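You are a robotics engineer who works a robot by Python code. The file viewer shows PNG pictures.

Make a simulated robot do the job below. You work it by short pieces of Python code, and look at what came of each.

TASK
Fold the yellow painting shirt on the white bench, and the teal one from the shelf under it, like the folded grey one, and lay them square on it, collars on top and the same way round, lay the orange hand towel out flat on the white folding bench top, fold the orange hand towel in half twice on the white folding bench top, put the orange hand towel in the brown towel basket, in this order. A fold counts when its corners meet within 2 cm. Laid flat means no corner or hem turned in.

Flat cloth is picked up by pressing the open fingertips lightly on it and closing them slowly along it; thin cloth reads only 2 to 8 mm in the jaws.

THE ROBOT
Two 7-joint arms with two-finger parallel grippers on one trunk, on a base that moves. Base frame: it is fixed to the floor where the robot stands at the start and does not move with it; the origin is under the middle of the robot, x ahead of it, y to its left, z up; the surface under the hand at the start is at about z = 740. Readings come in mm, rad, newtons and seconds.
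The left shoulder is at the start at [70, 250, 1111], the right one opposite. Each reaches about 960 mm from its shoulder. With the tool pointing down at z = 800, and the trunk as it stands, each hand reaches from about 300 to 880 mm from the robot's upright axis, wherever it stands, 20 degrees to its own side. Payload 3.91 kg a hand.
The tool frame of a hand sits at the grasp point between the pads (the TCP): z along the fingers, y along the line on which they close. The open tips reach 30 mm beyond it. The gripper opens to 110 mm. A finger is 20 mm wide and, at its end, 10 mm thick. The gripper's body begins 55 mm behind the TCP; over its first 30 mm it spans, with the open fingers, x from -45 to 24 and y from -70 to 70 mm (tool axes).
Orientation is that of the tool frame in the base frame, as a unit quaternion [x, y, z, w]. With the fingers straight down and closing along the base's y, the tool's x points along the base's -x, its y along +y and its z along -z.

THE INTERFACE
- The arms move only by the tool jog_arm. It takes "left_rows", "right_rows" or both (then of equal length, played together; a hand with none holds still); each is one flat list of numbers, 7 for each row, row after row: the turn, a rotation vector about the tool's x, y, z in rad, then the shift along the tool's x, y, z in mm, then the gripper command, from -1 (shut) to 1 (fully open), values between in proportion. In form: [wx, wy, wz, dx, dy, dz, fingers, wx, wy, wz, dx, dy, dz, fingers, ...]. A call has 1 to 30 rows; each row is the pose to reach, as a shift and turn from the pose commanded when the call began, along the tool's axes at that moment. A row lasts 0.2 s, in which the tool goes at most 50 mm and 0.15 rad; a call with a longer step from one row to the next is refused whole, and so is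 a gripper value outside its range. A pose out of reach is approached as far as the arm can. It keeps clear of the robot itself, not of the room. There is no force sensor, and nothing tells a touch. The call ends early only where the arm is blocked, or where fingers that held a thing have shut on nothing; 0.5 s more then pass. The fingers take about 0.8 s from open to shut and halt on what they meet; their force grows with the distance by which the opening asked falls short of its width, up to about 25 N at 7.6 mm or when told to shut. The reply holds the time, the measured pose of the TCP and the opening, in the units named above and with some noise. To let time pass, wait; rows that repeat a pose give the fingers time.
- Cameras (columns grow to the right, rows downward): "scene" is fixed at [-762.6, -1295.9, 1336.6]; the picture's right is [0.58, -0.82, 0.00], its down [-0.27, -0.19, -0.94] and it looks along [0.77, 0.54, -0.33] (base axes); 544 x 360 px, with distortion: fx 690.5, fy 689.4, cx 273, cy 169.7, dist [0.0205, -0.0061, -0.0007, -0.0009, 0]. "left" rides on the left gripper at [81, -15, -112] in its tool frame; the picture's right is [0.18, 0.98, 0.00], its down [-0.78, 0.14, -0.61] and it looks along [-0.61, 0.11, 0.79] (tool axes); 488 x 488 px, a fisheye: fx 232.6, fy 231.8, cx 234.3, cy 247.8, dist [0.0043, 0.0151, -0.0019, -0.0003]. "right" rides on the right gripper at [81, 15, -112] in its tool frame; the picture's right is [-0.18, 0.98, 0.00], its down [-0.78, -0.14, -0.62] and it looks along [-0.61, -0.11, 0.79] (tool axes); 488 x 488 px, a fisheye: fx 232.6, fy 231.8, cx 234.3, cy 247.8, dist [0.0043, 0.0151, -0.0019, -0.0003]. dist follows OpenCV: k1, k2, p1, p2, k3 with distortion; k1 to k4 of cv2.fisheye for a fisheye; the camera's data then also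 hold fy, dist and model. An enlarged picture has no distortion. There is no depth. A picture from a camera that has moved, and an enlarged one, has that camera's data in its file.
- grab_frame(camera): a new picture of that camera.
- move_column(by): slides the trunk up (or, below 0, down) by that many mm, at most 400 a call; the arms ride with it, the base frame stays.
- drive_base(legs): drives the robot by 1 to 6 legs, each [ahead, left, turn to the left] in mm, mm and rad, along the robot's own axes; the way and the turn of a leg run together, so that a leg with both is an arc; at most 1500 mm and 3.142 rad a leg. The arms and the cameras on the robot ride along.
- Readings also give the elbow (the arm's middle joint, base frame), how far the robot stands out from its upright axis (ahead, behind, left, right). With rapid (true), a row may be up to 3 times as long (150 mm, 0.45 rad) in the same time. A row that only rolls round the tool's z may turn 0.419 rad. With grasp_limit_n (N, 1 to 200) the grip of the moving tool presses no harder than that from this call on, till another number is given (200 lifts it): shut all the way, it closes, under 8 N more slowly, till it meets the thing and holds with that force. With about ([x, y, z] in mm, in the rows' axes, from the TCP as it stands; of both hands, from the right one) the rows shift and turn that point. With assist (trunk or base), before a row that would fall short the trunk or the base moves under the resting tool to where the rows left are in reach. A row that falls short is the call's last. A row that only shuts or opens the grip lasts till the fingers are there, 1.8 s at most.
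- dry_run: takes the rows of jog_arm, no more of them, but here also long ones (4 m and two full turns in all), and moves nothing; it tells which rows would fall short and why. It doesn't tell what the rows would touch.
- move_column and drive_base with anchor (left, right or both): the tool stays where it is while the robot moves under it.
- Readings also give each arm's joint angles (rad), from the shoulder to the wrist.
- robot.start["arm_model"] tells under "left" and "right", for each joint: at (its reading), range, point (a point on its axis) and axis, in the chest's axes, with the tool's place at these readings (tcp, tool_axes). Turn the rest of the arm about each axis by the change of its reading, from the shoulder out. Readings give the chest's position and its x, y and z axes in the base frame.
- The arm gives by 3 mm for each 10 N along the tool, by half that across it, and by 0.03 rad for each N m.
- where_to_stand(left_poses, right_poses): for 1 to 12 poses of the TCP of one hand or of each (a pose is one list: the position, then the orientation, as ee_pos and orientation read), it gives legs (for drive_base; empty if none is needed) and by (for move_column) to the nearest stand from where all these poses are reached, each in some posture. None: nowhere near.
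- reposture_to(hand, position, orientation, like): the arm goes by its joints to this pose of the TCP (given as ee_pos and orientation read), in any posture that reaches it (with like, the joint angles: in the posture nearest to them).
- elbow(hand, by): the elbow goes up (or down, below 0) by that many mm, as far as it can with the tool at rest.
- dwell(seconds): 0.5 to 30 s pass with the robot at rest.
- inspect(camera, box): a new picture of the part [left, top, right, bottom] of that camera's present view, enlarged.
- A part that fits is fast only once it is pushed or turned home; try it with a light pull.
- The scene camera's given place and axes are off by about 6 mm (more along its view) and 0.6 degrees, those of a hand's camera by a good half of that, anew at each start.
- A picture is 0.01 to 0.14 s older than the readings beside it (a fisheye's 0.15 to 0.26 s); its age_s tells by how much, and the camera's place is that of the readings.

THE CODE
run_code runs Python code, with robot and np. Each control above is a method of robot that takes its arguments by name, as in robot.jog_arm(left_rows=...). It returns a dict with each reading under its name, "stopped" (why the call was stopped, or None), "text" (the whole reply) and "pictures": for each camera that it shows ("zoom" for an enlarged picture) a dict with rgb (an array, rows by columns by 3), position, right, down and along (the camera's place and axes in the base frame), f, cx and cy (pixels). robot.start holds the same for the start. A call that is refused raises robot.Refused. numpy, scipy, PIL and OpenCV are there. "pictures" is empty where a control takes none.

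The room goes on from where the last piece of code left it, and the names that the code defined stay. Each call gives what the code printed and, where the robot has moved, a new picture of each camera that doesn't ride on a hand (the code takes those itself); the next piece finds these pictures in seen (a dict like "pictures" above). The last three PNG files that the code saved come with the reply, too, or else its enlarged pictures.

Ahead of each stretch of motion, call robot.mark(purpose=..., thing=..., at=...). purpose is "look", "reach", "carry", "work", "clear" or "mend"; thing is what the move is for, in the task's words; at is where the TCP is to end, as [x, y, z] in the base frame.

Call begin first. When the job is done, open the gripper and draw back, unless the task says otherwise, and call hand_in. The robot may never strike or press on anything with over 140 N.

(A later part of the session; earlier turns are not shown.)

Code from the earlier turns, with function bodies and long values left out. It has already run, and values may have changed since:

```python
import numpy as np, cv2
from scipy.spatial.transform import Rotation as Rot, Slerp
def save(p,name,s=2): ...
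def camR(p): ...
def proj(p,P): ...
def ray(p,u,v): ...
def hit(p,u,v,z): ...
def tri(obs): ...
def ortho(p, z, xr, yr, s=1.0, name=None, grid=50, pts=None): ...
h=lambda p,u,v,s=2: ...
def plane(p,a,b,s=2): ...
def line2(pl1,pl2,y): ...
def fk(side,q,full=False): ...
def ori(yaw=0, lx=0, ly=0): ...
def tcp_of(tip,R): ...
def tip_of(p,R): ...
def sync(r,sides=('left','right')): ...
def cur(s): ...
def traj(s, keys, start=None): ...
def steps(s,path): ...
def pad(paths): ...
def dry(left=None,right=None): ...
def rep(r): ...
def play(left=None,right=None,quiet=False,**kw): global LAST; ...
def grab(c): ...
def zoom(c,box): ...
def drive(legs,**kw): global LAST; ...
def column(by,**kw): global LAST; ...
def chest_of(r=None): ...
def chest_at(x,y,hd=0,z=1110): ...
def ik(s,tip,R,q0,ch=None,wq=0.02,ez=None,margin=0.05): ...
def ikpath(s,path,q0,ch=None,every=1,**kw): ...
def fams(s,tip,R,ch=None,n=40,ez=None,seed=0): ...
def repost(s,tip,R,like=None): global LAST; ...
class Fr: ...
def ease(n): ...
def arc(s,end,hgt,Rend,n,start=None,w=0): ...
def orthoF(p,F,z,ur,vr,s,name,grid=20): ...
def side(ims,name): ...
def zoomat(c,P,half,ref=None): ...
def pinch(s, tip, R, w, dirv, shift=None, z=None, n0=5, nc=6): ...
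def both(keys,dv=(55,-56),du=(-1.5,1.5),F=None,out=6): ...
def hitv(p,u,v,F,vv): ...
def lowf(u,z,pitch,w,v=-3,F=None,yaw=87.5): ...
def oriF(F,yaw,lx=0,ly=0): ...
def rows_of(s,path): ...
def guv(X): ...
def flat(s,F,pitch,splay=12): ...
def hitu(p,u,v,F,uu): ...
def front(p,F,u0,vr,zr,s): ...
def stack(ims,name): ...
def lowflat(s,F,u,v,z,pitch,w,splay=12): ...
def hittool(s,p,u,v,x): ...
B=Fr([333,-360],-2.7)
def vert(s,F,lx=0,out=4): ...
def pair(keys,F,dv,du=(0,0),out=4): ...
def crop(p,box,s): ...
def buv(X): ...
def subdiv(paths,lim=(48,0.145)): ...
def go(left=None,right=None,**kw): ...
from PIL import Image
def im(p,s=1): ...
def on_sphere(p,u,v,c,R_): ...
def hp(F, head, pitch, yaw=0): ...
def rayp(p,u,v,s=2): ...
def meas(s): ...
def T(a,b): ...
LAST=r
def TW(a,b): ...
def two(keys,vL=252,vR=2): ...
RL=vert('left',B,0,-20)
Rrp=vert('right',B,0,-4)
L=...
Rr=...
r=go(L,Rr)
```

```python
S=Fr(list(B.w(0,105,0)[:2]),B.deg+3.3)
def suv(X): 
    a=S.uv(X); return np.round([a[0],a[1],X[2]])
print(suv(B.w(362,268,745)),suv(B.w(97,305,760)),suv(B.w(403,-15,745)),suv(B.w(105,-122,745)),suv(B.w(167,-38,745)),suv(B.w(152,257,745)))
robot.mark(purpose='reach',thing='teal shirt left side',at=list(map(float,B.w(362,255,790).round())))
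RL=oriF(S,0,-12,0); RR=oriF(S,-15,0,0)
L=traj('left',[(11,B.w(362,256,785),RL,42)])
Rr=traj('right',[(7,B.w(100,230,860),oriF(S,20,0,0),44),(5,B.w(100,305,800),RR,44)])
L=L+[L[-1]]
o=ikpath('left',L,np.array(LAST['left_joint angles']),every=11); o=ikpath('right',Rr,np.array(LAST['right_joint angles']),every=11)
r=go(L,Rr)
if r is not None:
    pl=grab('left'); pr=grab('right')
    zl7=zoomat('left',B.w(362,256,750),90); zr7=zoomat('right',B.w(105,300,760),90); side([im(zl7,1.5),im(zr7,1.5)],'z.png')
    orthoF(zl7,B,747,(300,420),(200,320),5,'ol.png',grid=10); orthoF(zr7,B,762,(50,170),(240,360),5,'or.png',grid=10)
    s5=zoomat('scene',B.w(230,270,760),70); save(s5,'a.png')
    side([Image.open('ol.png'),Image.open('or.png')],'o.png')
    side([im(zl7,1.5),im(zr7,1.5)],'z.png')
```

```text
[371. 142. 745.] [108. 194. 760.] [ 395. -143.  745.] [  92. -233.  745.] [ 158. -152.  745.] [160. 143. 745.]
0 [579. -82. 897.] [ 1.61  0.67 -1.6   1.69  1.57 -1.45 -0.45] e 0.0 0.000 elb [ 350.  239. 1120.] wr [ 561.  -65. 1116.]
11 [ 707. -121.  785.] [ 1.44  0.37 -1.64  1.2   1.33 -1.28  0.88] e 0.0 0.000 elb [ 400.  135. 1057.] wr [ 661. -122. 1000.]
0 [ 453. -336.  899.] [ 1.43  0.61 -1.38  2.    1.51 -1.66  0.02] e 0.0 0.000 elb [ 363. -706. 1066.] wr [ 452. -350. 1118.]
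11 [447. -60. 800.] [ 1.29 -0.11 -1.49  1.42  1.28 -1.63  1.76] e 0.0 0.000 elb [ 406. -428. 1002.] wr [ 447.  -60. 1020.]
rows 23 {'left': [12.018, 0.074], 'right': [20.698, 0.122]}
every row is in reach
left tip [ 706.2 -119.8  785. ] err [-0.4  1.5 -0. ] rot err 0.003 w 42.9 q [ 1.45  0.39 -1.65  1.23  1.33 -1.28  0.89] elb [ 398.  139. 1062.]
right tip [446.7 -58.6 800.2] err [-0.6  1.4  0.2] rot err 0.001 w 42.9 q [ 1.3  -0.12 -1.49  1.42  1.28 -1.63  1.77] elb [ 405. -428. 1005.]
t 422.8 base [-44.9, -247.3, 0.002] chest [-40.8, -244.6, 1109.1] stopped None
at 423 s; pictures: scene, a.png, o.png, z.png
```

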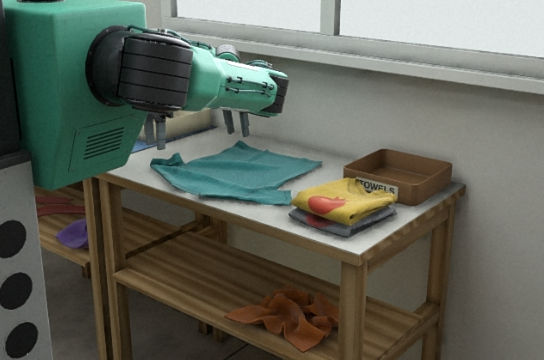

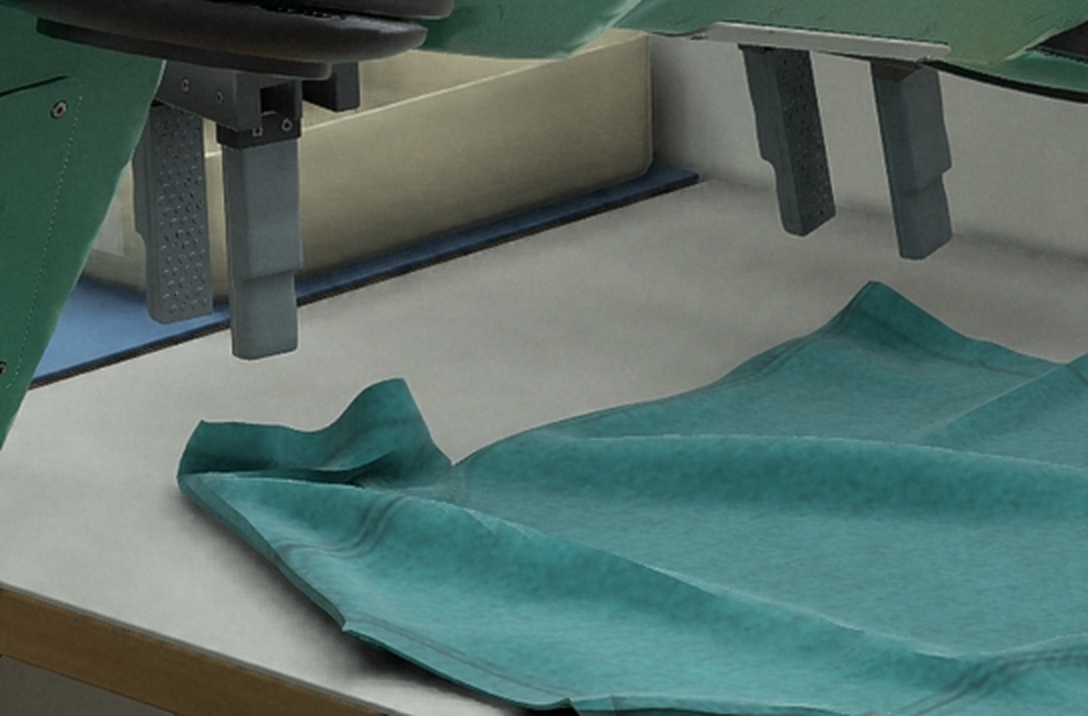

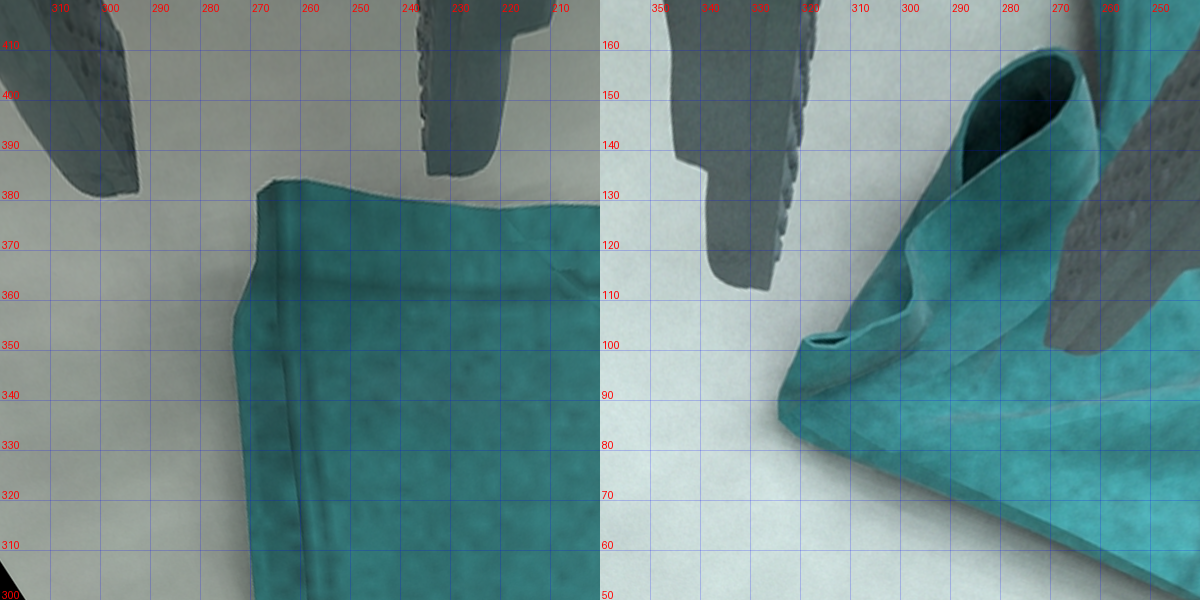

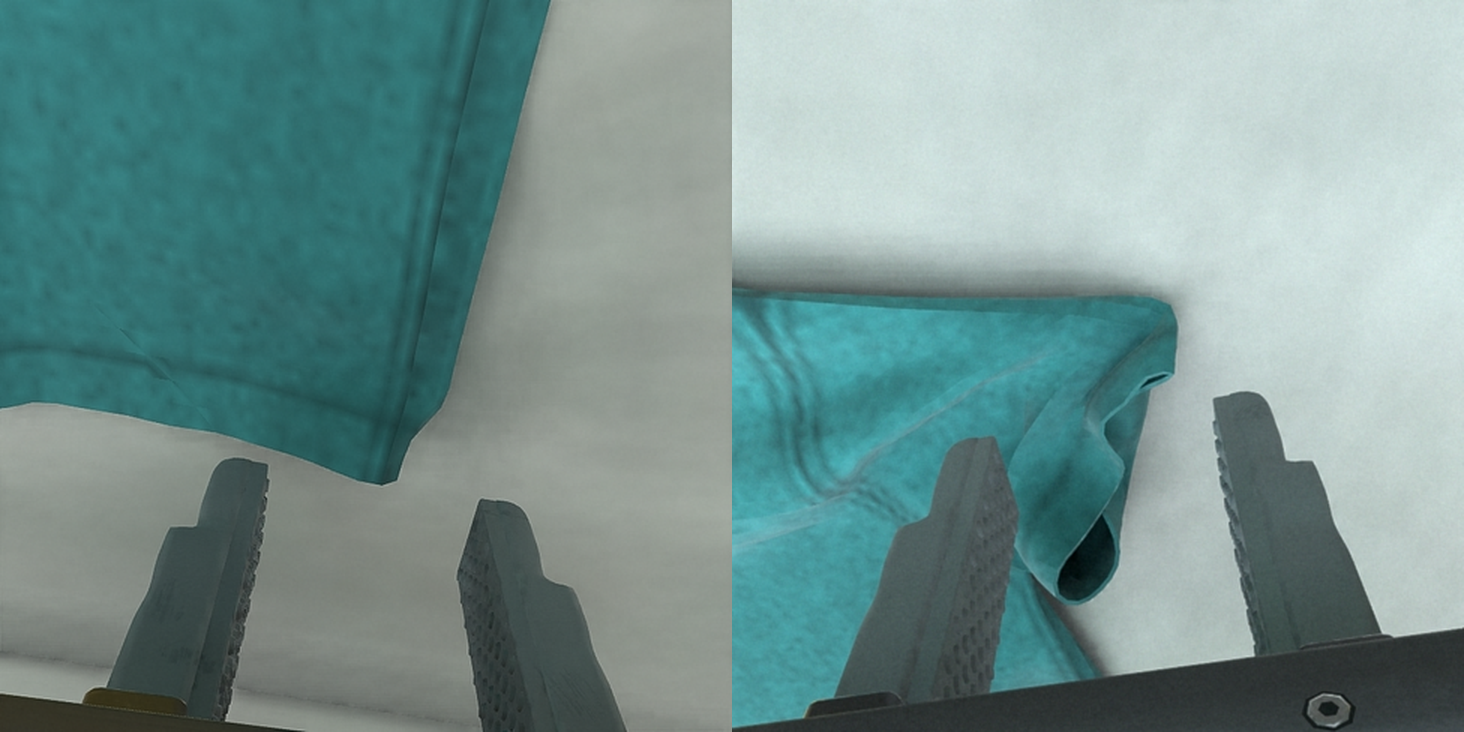

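```python
robot.mark(purpose='work',thing='teal shirt left side',at=list(map(float,S.w(378,41,785).round())))
sv=S.w(0,1,0)-S.w(0,0,0); su=S.w(1,0,0)-S.w(0,0,0)
L=pinch('left',B.w(361,259,744),RL,42,-sv,15,744.0)
Rr=pinch('right',B.w(100,310,752),RR,42,-sv,2,752)
r=go(L,Rr)
if r is not None:
    zl7=zoomat('left',B.w(362,246,750),90); zr7=zoomat('right',B.w(105,300,760),90); side([im(zl7,1.5),im(zr7,1.5)],'z.png')
```

```text
rows 13 {'left': [13.548, 0.0], 'right': [16.92, 0.0]}
every row is in reach
left tip [ 705.5 -132.3  746.8] err [-0.4  1.   2.8] rot err 0.005 w 3.6 q [ 1.41  0.35 -1.68  1.18  1.31 -1.23  0.9 ] elb [ 400.  124. 1043.]
right tip [446.9 -57.5 752.4] err [-0.6 -0.5  0.4] rot err 0.004 w 2.7 q [ 1.25 -0.12 -1.55  1.38  1.25 -1.57  1.75] elb [ 399. -426.  984.]
t 426.5 base [-44.9, -247.3, 0.002] chest [-41.6, -244.6, 1106.8] stopped None
at 427 s; pictures: scene, z.png
```

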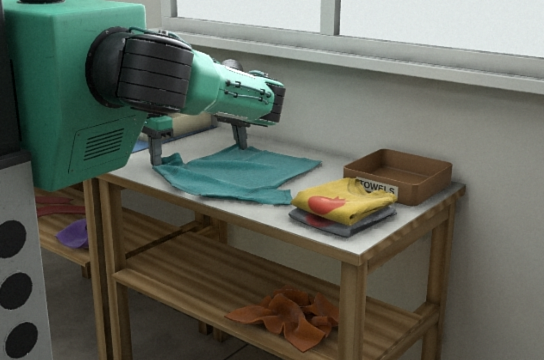

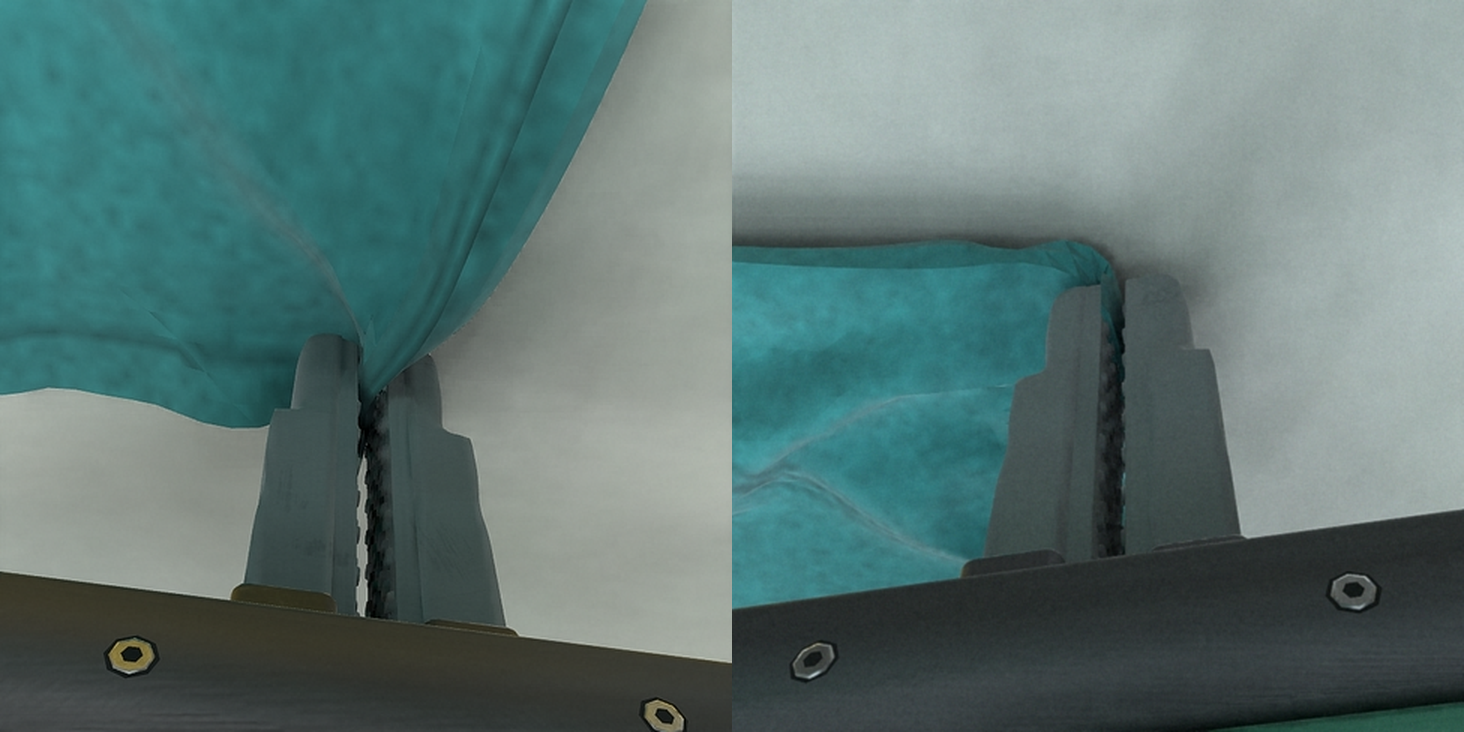

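```python
print(suv(cur('left')[0]),suv(cur('right')[0]))
L=traj('left',[(3,S.w(381,128,752),None,0)])
Rr=traj('right',[(3,S.w(110,198,757),None,0)])
L+=arc('left',S.w(381,42,757),26,oriF(S,0,-12,-20),13,start=L[-1])
Rr+=arc('right',S.w(110,-36,767),78,oriF(S,0,0,-24),13,start=Rr[-1])
r=go(L,Rr)
if r is not None:
    pl=grab('left'); pr=grab('right'); side([im(pl,1.5),im(pr,1.5)],'lr.png')
    orthoF(pl,S,748,(150,440),(-60,160),2.5,'ol.png'); orthoF(pr,S,748,(-30,260),(-100,160),2.5,'or.png')
    s5=zoomat('scene',B.w(200,110,750),115); save(s5,'a.png')
    side([Image.open('ol.png'),Image.open('or.png')],'o.png'); side([im(pl,1.5),im(pr,1.5)],'lr.png')
```

```text
[369. 118. 744.] [112. 197. 752.]
rows 16 {'left': [14.307, 0.034], 'right': [37.383, 0.049]}
every row is in reach
left tip [ 718.  -208.6  757.2] err [-0.5  0.6  0.2] rot err 0.004 w 3.6 q [ 1.44 -0.03 -1.79  0.82  1.23 -1.46  0.94] elb [ 419.  -25. 1053.]
right tip [ 448.3 -289.8  767.8] err [-0.   0.1  0.8] rot err 0.007 w 2.7 q [ 1.07  0.66 -1.35  1.98  1.3  -1.23  1.24] elb [ 314. -726.  955.]
t 430.9 base [-44.9, -247.3, 0.002] chest [-41.0, -246.7, 1109.1] stopped None
at 431 s; pictures: scene, a.png, o.png, lr.png
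```

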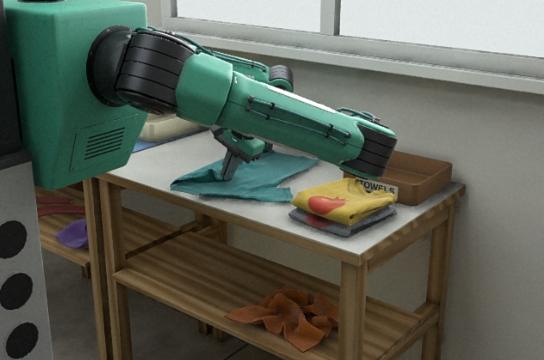

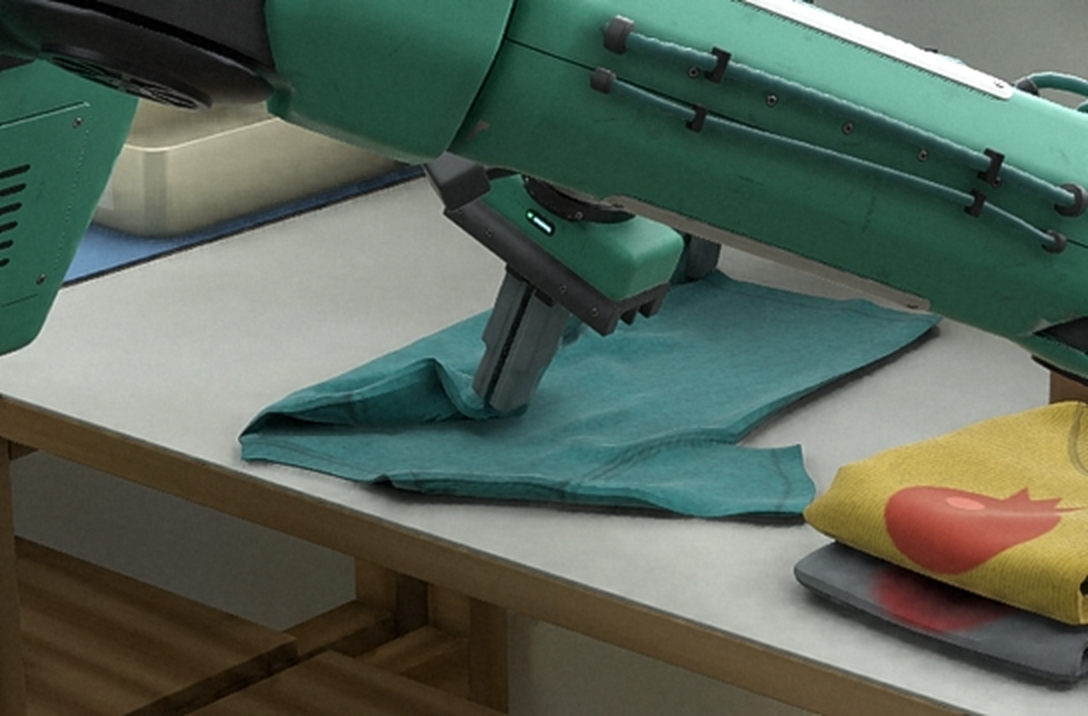

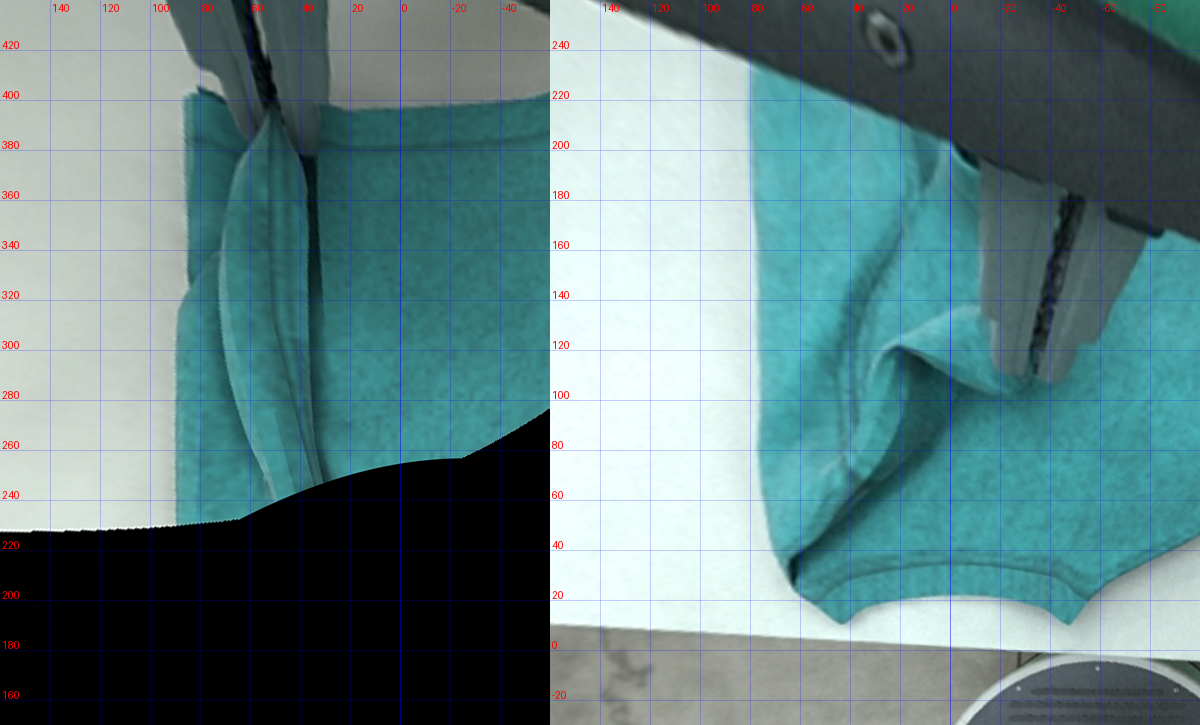

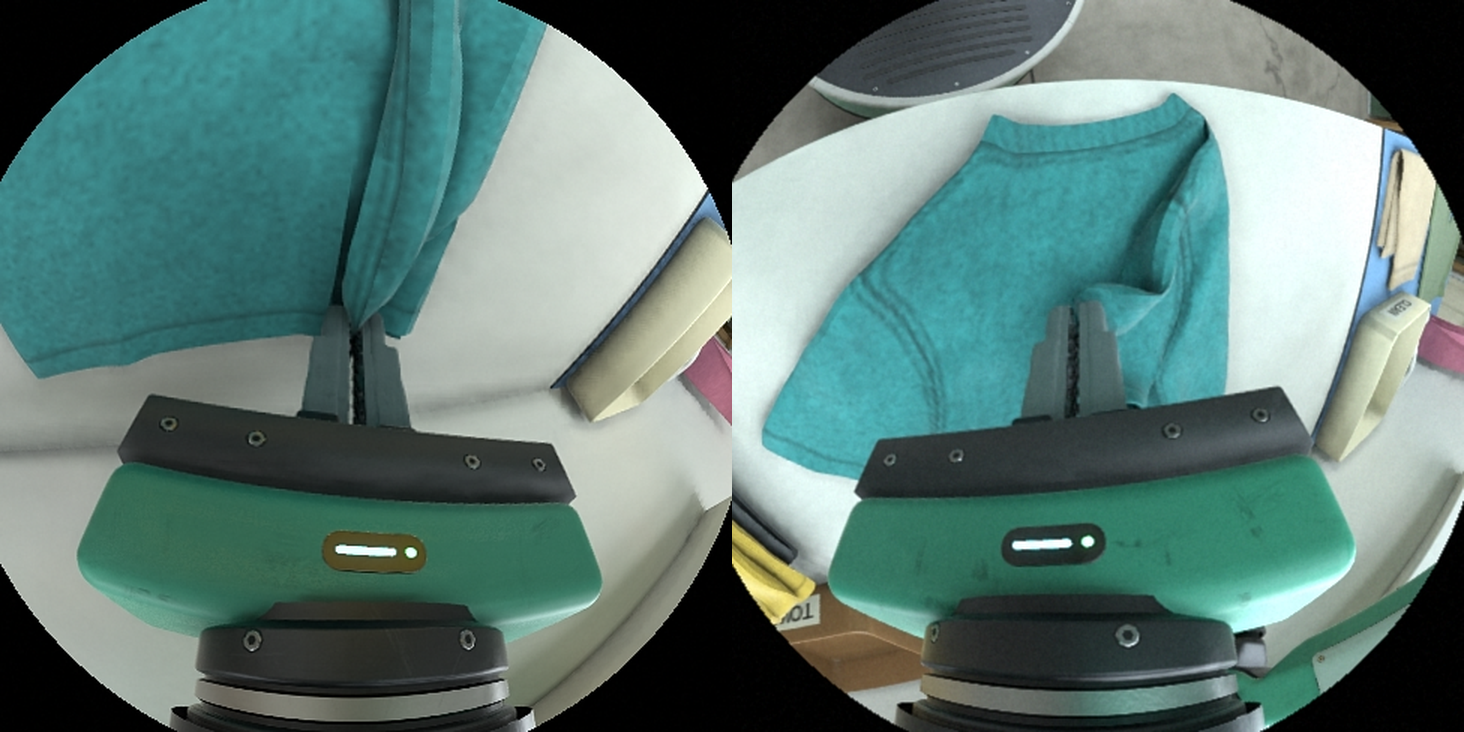

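```python
L=traj('left',[(2,S.w(381,33,756),None,0),(2,S.w(381,33,755),oriF(S,0,-12,-10),22),(4,S.w(381,-8,752),oriF(S,0,-12,0),22),(3,S.w(375,-18,790),None,30)])
Rr=traj('right',[(2,S.w(106,-44,764),None,0),(2,S.w(106,-44,762),oriF(S,0,0,-12),24),(4,S.w(108,-88,757),oriF(S,0,0,0),24),(3,S.w(108,-100,800),None,30)])
r=go(L,Rr)
if r is not None:
    pl=grab('left'); pr=grab('right')
    orthoF(pl,S,748,(150,440),(-100,120),2.5,'ol.png'); orthoF(pr,S,748,(-30,260),(-100,120),2.5,'or.png')
    s5=zoomat('scene',B.w(200,130,750),100); save(s5,'a.png')
    side([Image.open('ol.png'),Image.open('or.png')],'o.png'); side([im(pl,1.5),im(pr,1.5)],'lr.png')
```

```text
rows 11 {'left': [18.891, 0.087], 'right': [21.188, 0.105]}
every row is in reach
left tip [ 712.9 -268.5  790.5] err [-0.2  0.7  0.5] rot err 0.004 w 30.3 q [ 1.45  0.06 -1.64  0.96  1.34 -1.31  0.95] elb [ 421.    8. 1058.]
right tip [ 447.2 -353.6  801. ] err [0.2 0.4 1. ] rot err 0.004 w 29.7 q [ 1.26  0.62 -1.44  2.    1.32 -1.62  1.35] elb [ 347. -711. 1007.]
t 433.7 base [-44.9, -247.3, 0.002] chest [-40.7, -246.6, 1107.3] stopped None
at 434 s; pictures: scene, a.png, o.png, lr.png
```

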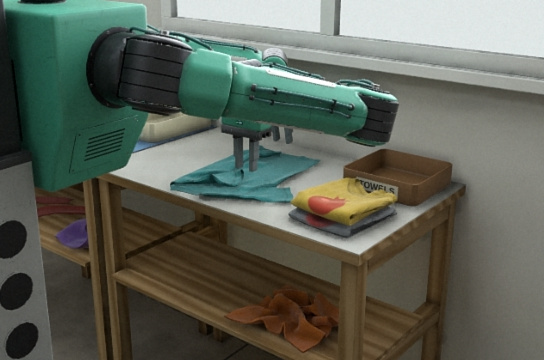

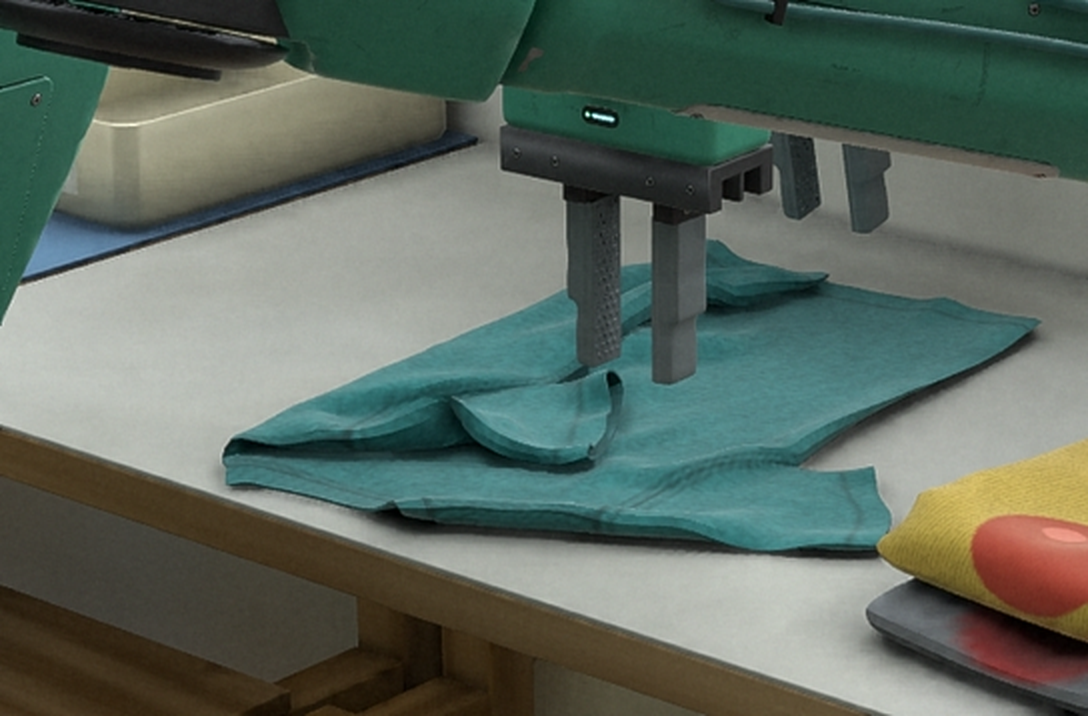

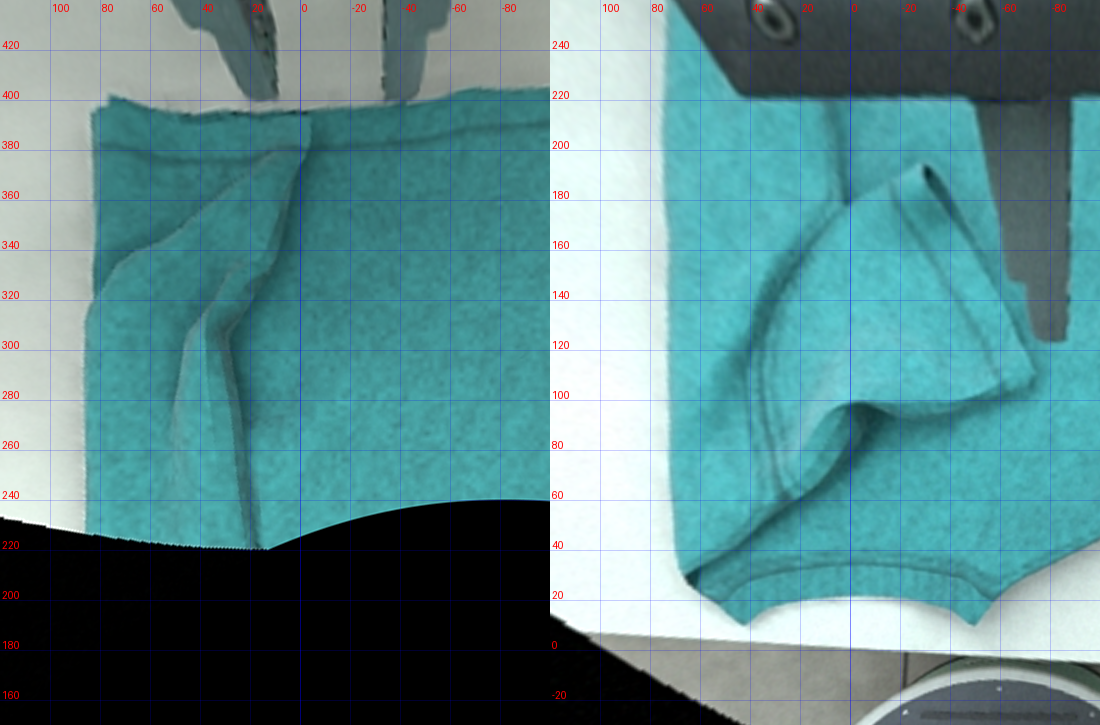

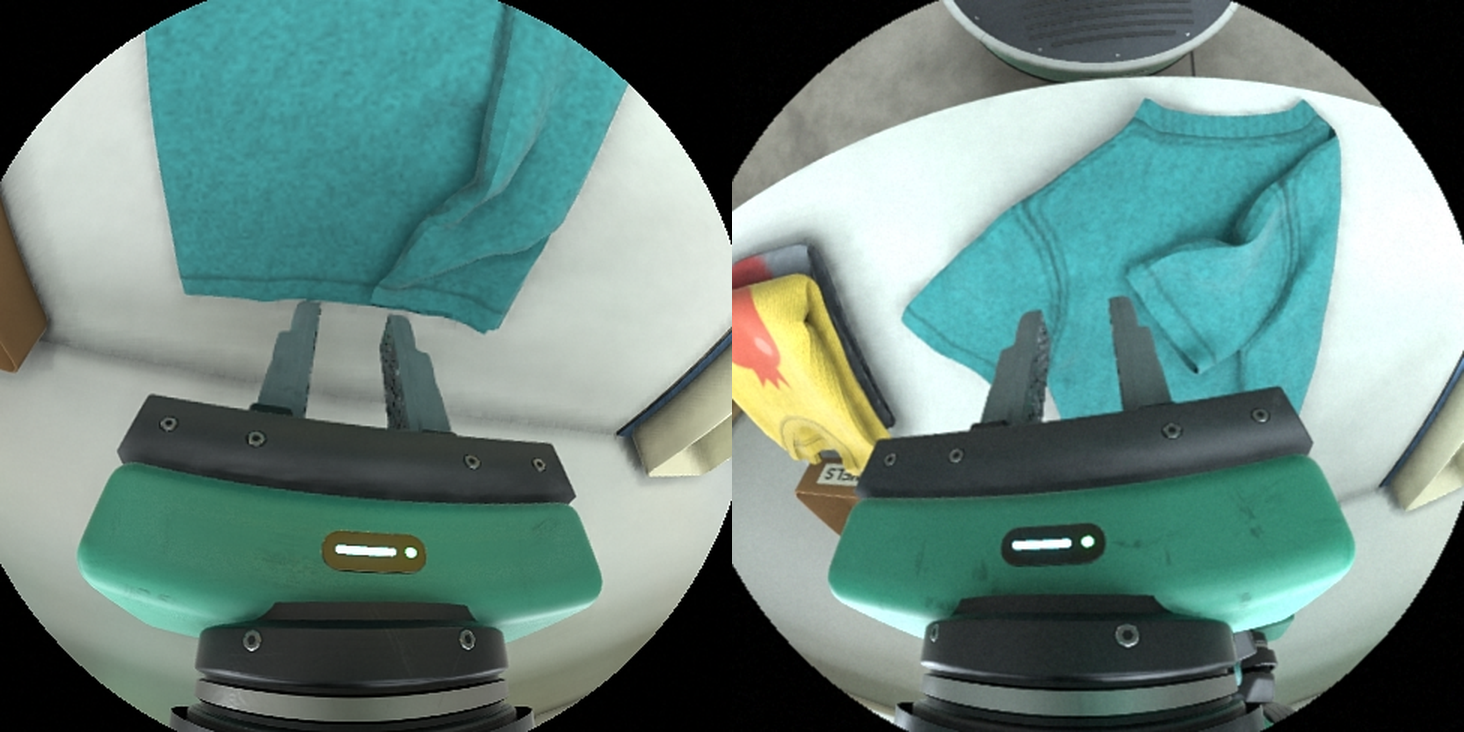

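```python
robot.mark(purpose='reach',thing='teal shirt right side',at=list(map(float,S.w(385,-130,815).round())))
RL=oriF(S,15,0,0); RR=oriF(S,0,-12,0)
Rr=traj('right',[(5,S.w(200,-200,840),oriF(S,0,-5,0),42),(6,S.w(384,-132,785),RR,42),(4,None,None,42)])
L=traj('left',[(5,S.w(250,30,840),oriF(S,0,-6,0),42),(5,S.w(110,-70,850),oriF(S,8,0,0),42),(5,S.w(104,-216,785),RL,42)])
r=go(L,Rr)
if r is not None:
    zl7=zoomat('left',S.w(104,-216,745),100); zr7=zoomat('right',S.w(385,-130,745),90)
    orthoF(zl7,S,744,(40,160),(-270,-150),5,'ol.png',grid=10); orthoF(zr7,S,744,(310,430),(-190,-70),5,'or.png',grid=10)
    side([Image.open('ol.png'),Image.open('or.png')],'o.png')
    side([im(zl7,1.5),im(zr7,1.5)],'z.png')
```

```text
rows 15 {'left': [42.144, 0.035], 'right': [45.685, 0.02]}
every row is in reach
left tip [ 443.4 -469.5  784.9] err [-0.8  0.5 -0.1] rot err 0.002 w 42.3 q [ 1.4  -0.22 -1.65  1.3   1.42 -1.48  1.8 ] elb [ 404. -101. 1042.]
right tip [ 723.1 -382.5  785.5] err [-0.2  0.6  0.5] rot err 0.005 w 42.6 q [ 1.33  0.38 -1.42  1.16  1.2  -1.39  0.77] elb [ 394. -624. 1022.]
t 437.1 base [-44.9, -247.3, 0.002] chest [-40.7, -247.1, 1108.2] stopped None
at 437 s; pictures: scene, or.png, o.png, z.png
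```

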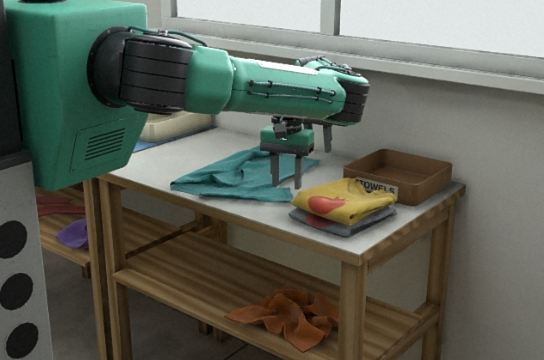

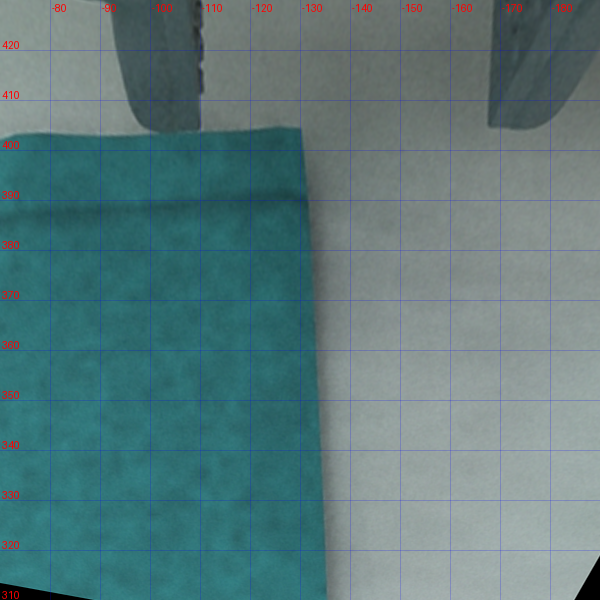

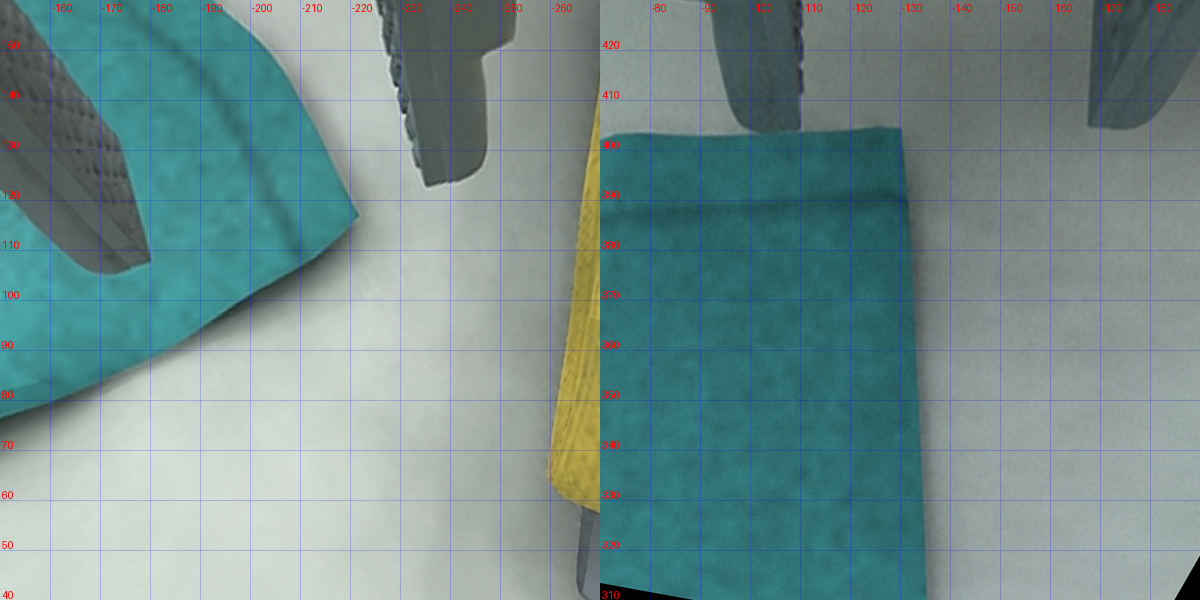

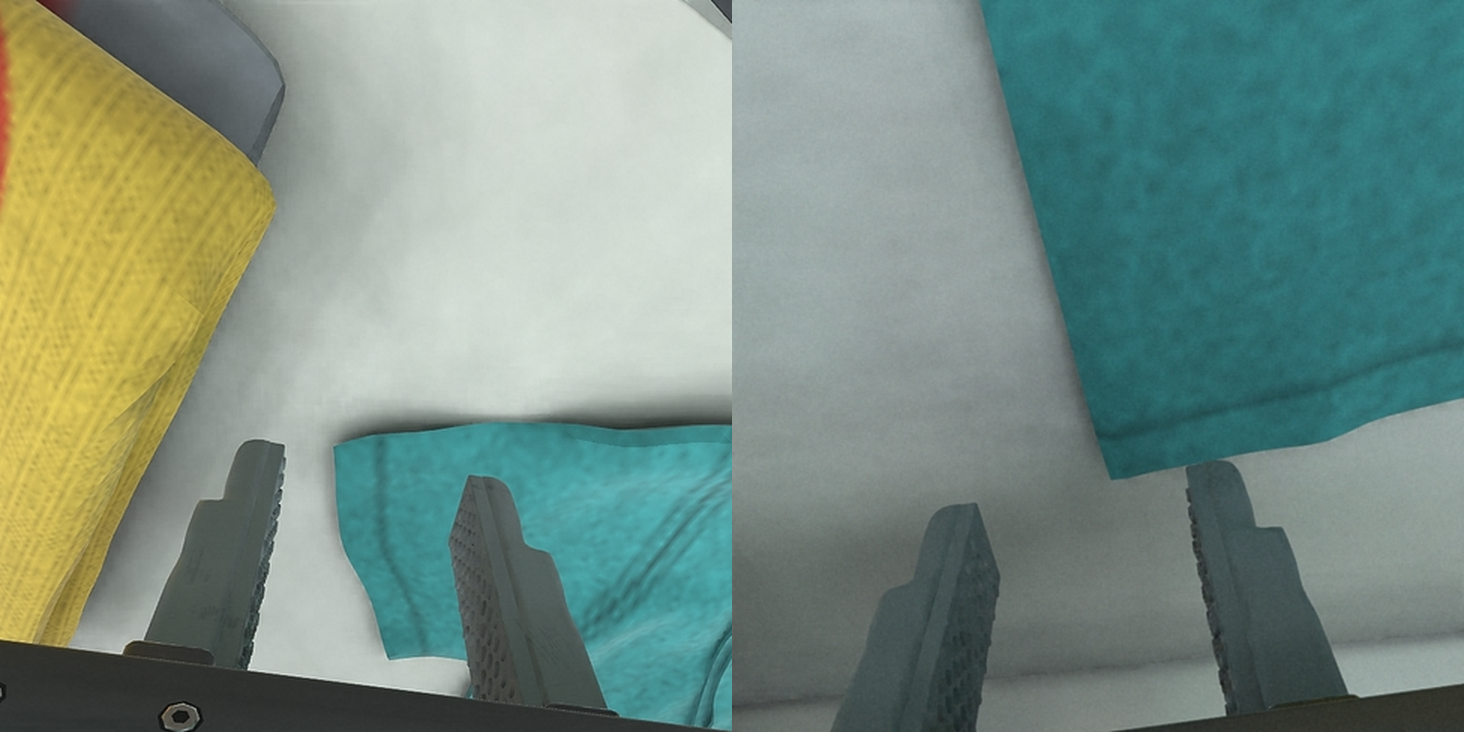

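```python
robot.mark(purpose='work',thing='teal shirt right side',at=list(map(float,S.w(385,-36,785).round())))
dL=Rot.from_euler('z',15,degrees=True).apply(sv)
L=pinch('left',S.w(121,-206,744),RL,42,dL,15,742.3)
Rr=pinch('right',S.w(388,-118,744),RR,42,sv,15,744.0)
r=go(L,Rr)
if r is not None:
    zl7=zoomat('left',S.w(118,-192,745),90); zr7=zoomat('right',S.w(388,-103,745),90); side([im(zl7,1.5),im(zr7,1.5)],'z.png')
    print(suv(cur('left')[0]),suv(cur('right')[0]))
```

```text
rows 13 {'left': [17.131, 0.0], 'right': [15.178, 0.0]}
every row is in reach
left tip [ 455.9 -445.2  743.5] err [-1.2  0.2  1.2] rot err 0.000 w 3.9 q [ 1.34 -0.17 -1.69  1.3   1.37 -1.44  1.77] elb [ 404.  -80. 1018.]
right tip [ 727.3 -354.2  747.3] err [ 0.3 -0.2  3.3] rot err 0.004 w 3.3 q [ 1.3   0.3  -1.45  1.06  1.18 -1.32  0.78] elb [ 399. -594. 1006.]
t 439.9 base [-44.9, -247.3, 0.002] chest [-41.5, -246.9, 1107.8] stopped None
[ 117. -192.  742.] [ 388. -103.  744.]
at 440 s; pictures: scene, z.png
```

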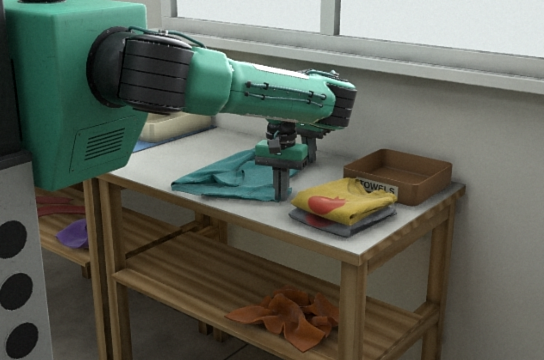

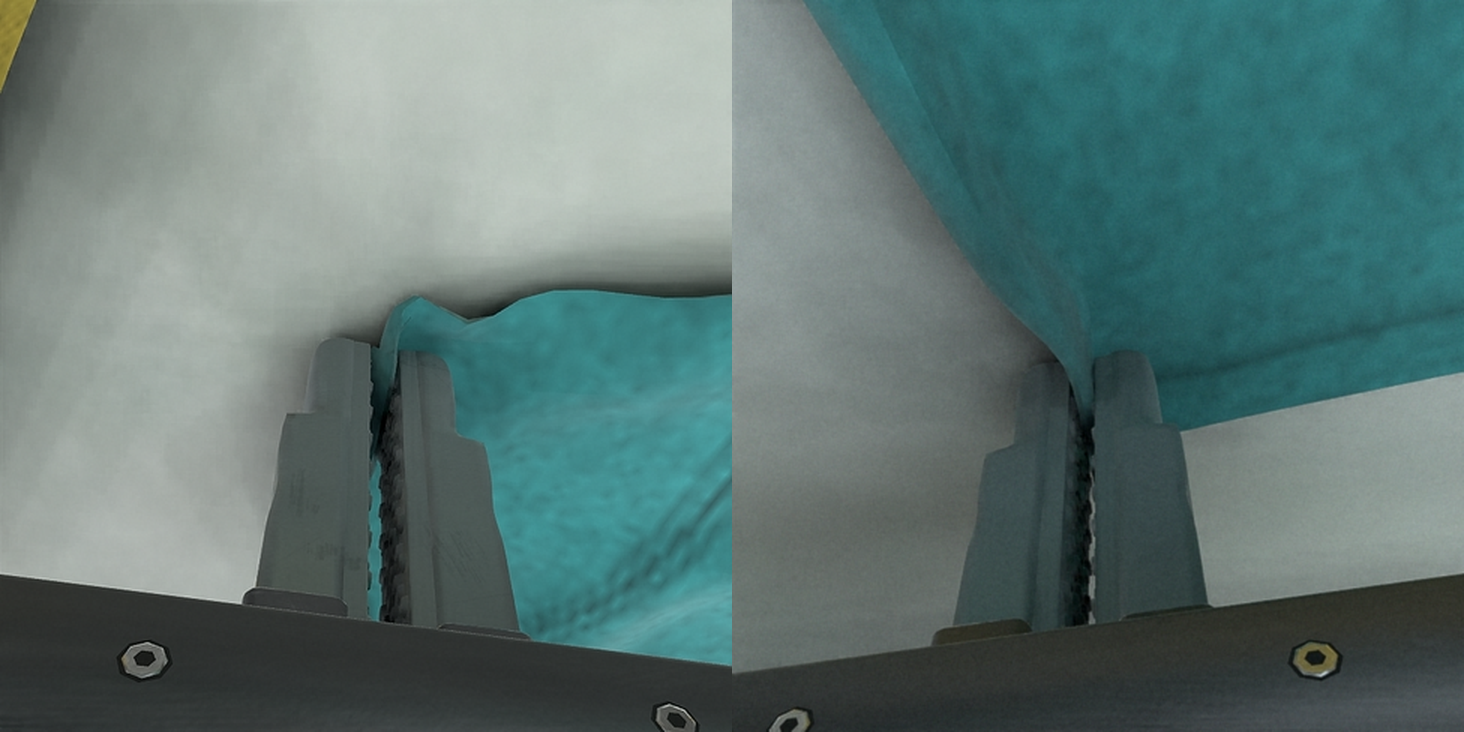

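```python
L=arc('left',S.w(110,22,772),80,oriF(S,-10,0,24),14)
Rr=arc('right',S.w(386,-37,757),26,oriF(S,0,-12,20),14)
r=go(L,Rr)
if r is not None:
    pl=grab('left'); pr=grab('right')
    orthoF(pr,S,750,(150,440),(-120,120),2.5,'or.png'); orthoF(pl,S,750,(-30,260),(-120,120),2.5,'ol.png')
    s5=zoomat('scene',B.w(200,110,750),100); save(s5,'a.png')
    side([Image.open('ol.png'),Image.open('or.png')],'o.png'); side([im(pl,1.5),im(pr,1.5)],'lr.png')
```

```text
rows 14 {'left': [32.197, 0.055], 'right': [10.644, 0.032]}
every row is in reach
left tip [ 446.9 -231.2  772.4] err [-0.8  0.8  0.4] rot err 0.005 w 3.9 q [ 1.26  0.6  -1.57  1.96  1.35 -1.1   1.18] elb [ 348.  215. 1005.]
right tip [ 724.  -288.6  757.6] err [-0.3 -0.5  0.6] rot err 0.003 w 3.3 q [ 1.36 -0.   -1.59  0.82  1.03 -1.54  0.87] elb [ 415. -473. 1024.]
t 443.8 base [-44.9, -247.3, 0.002] chest [-41.2, -245.1, 1108.4] stopped None
at 444 s; pictures: scene, a.png, o.png, lr.png
```

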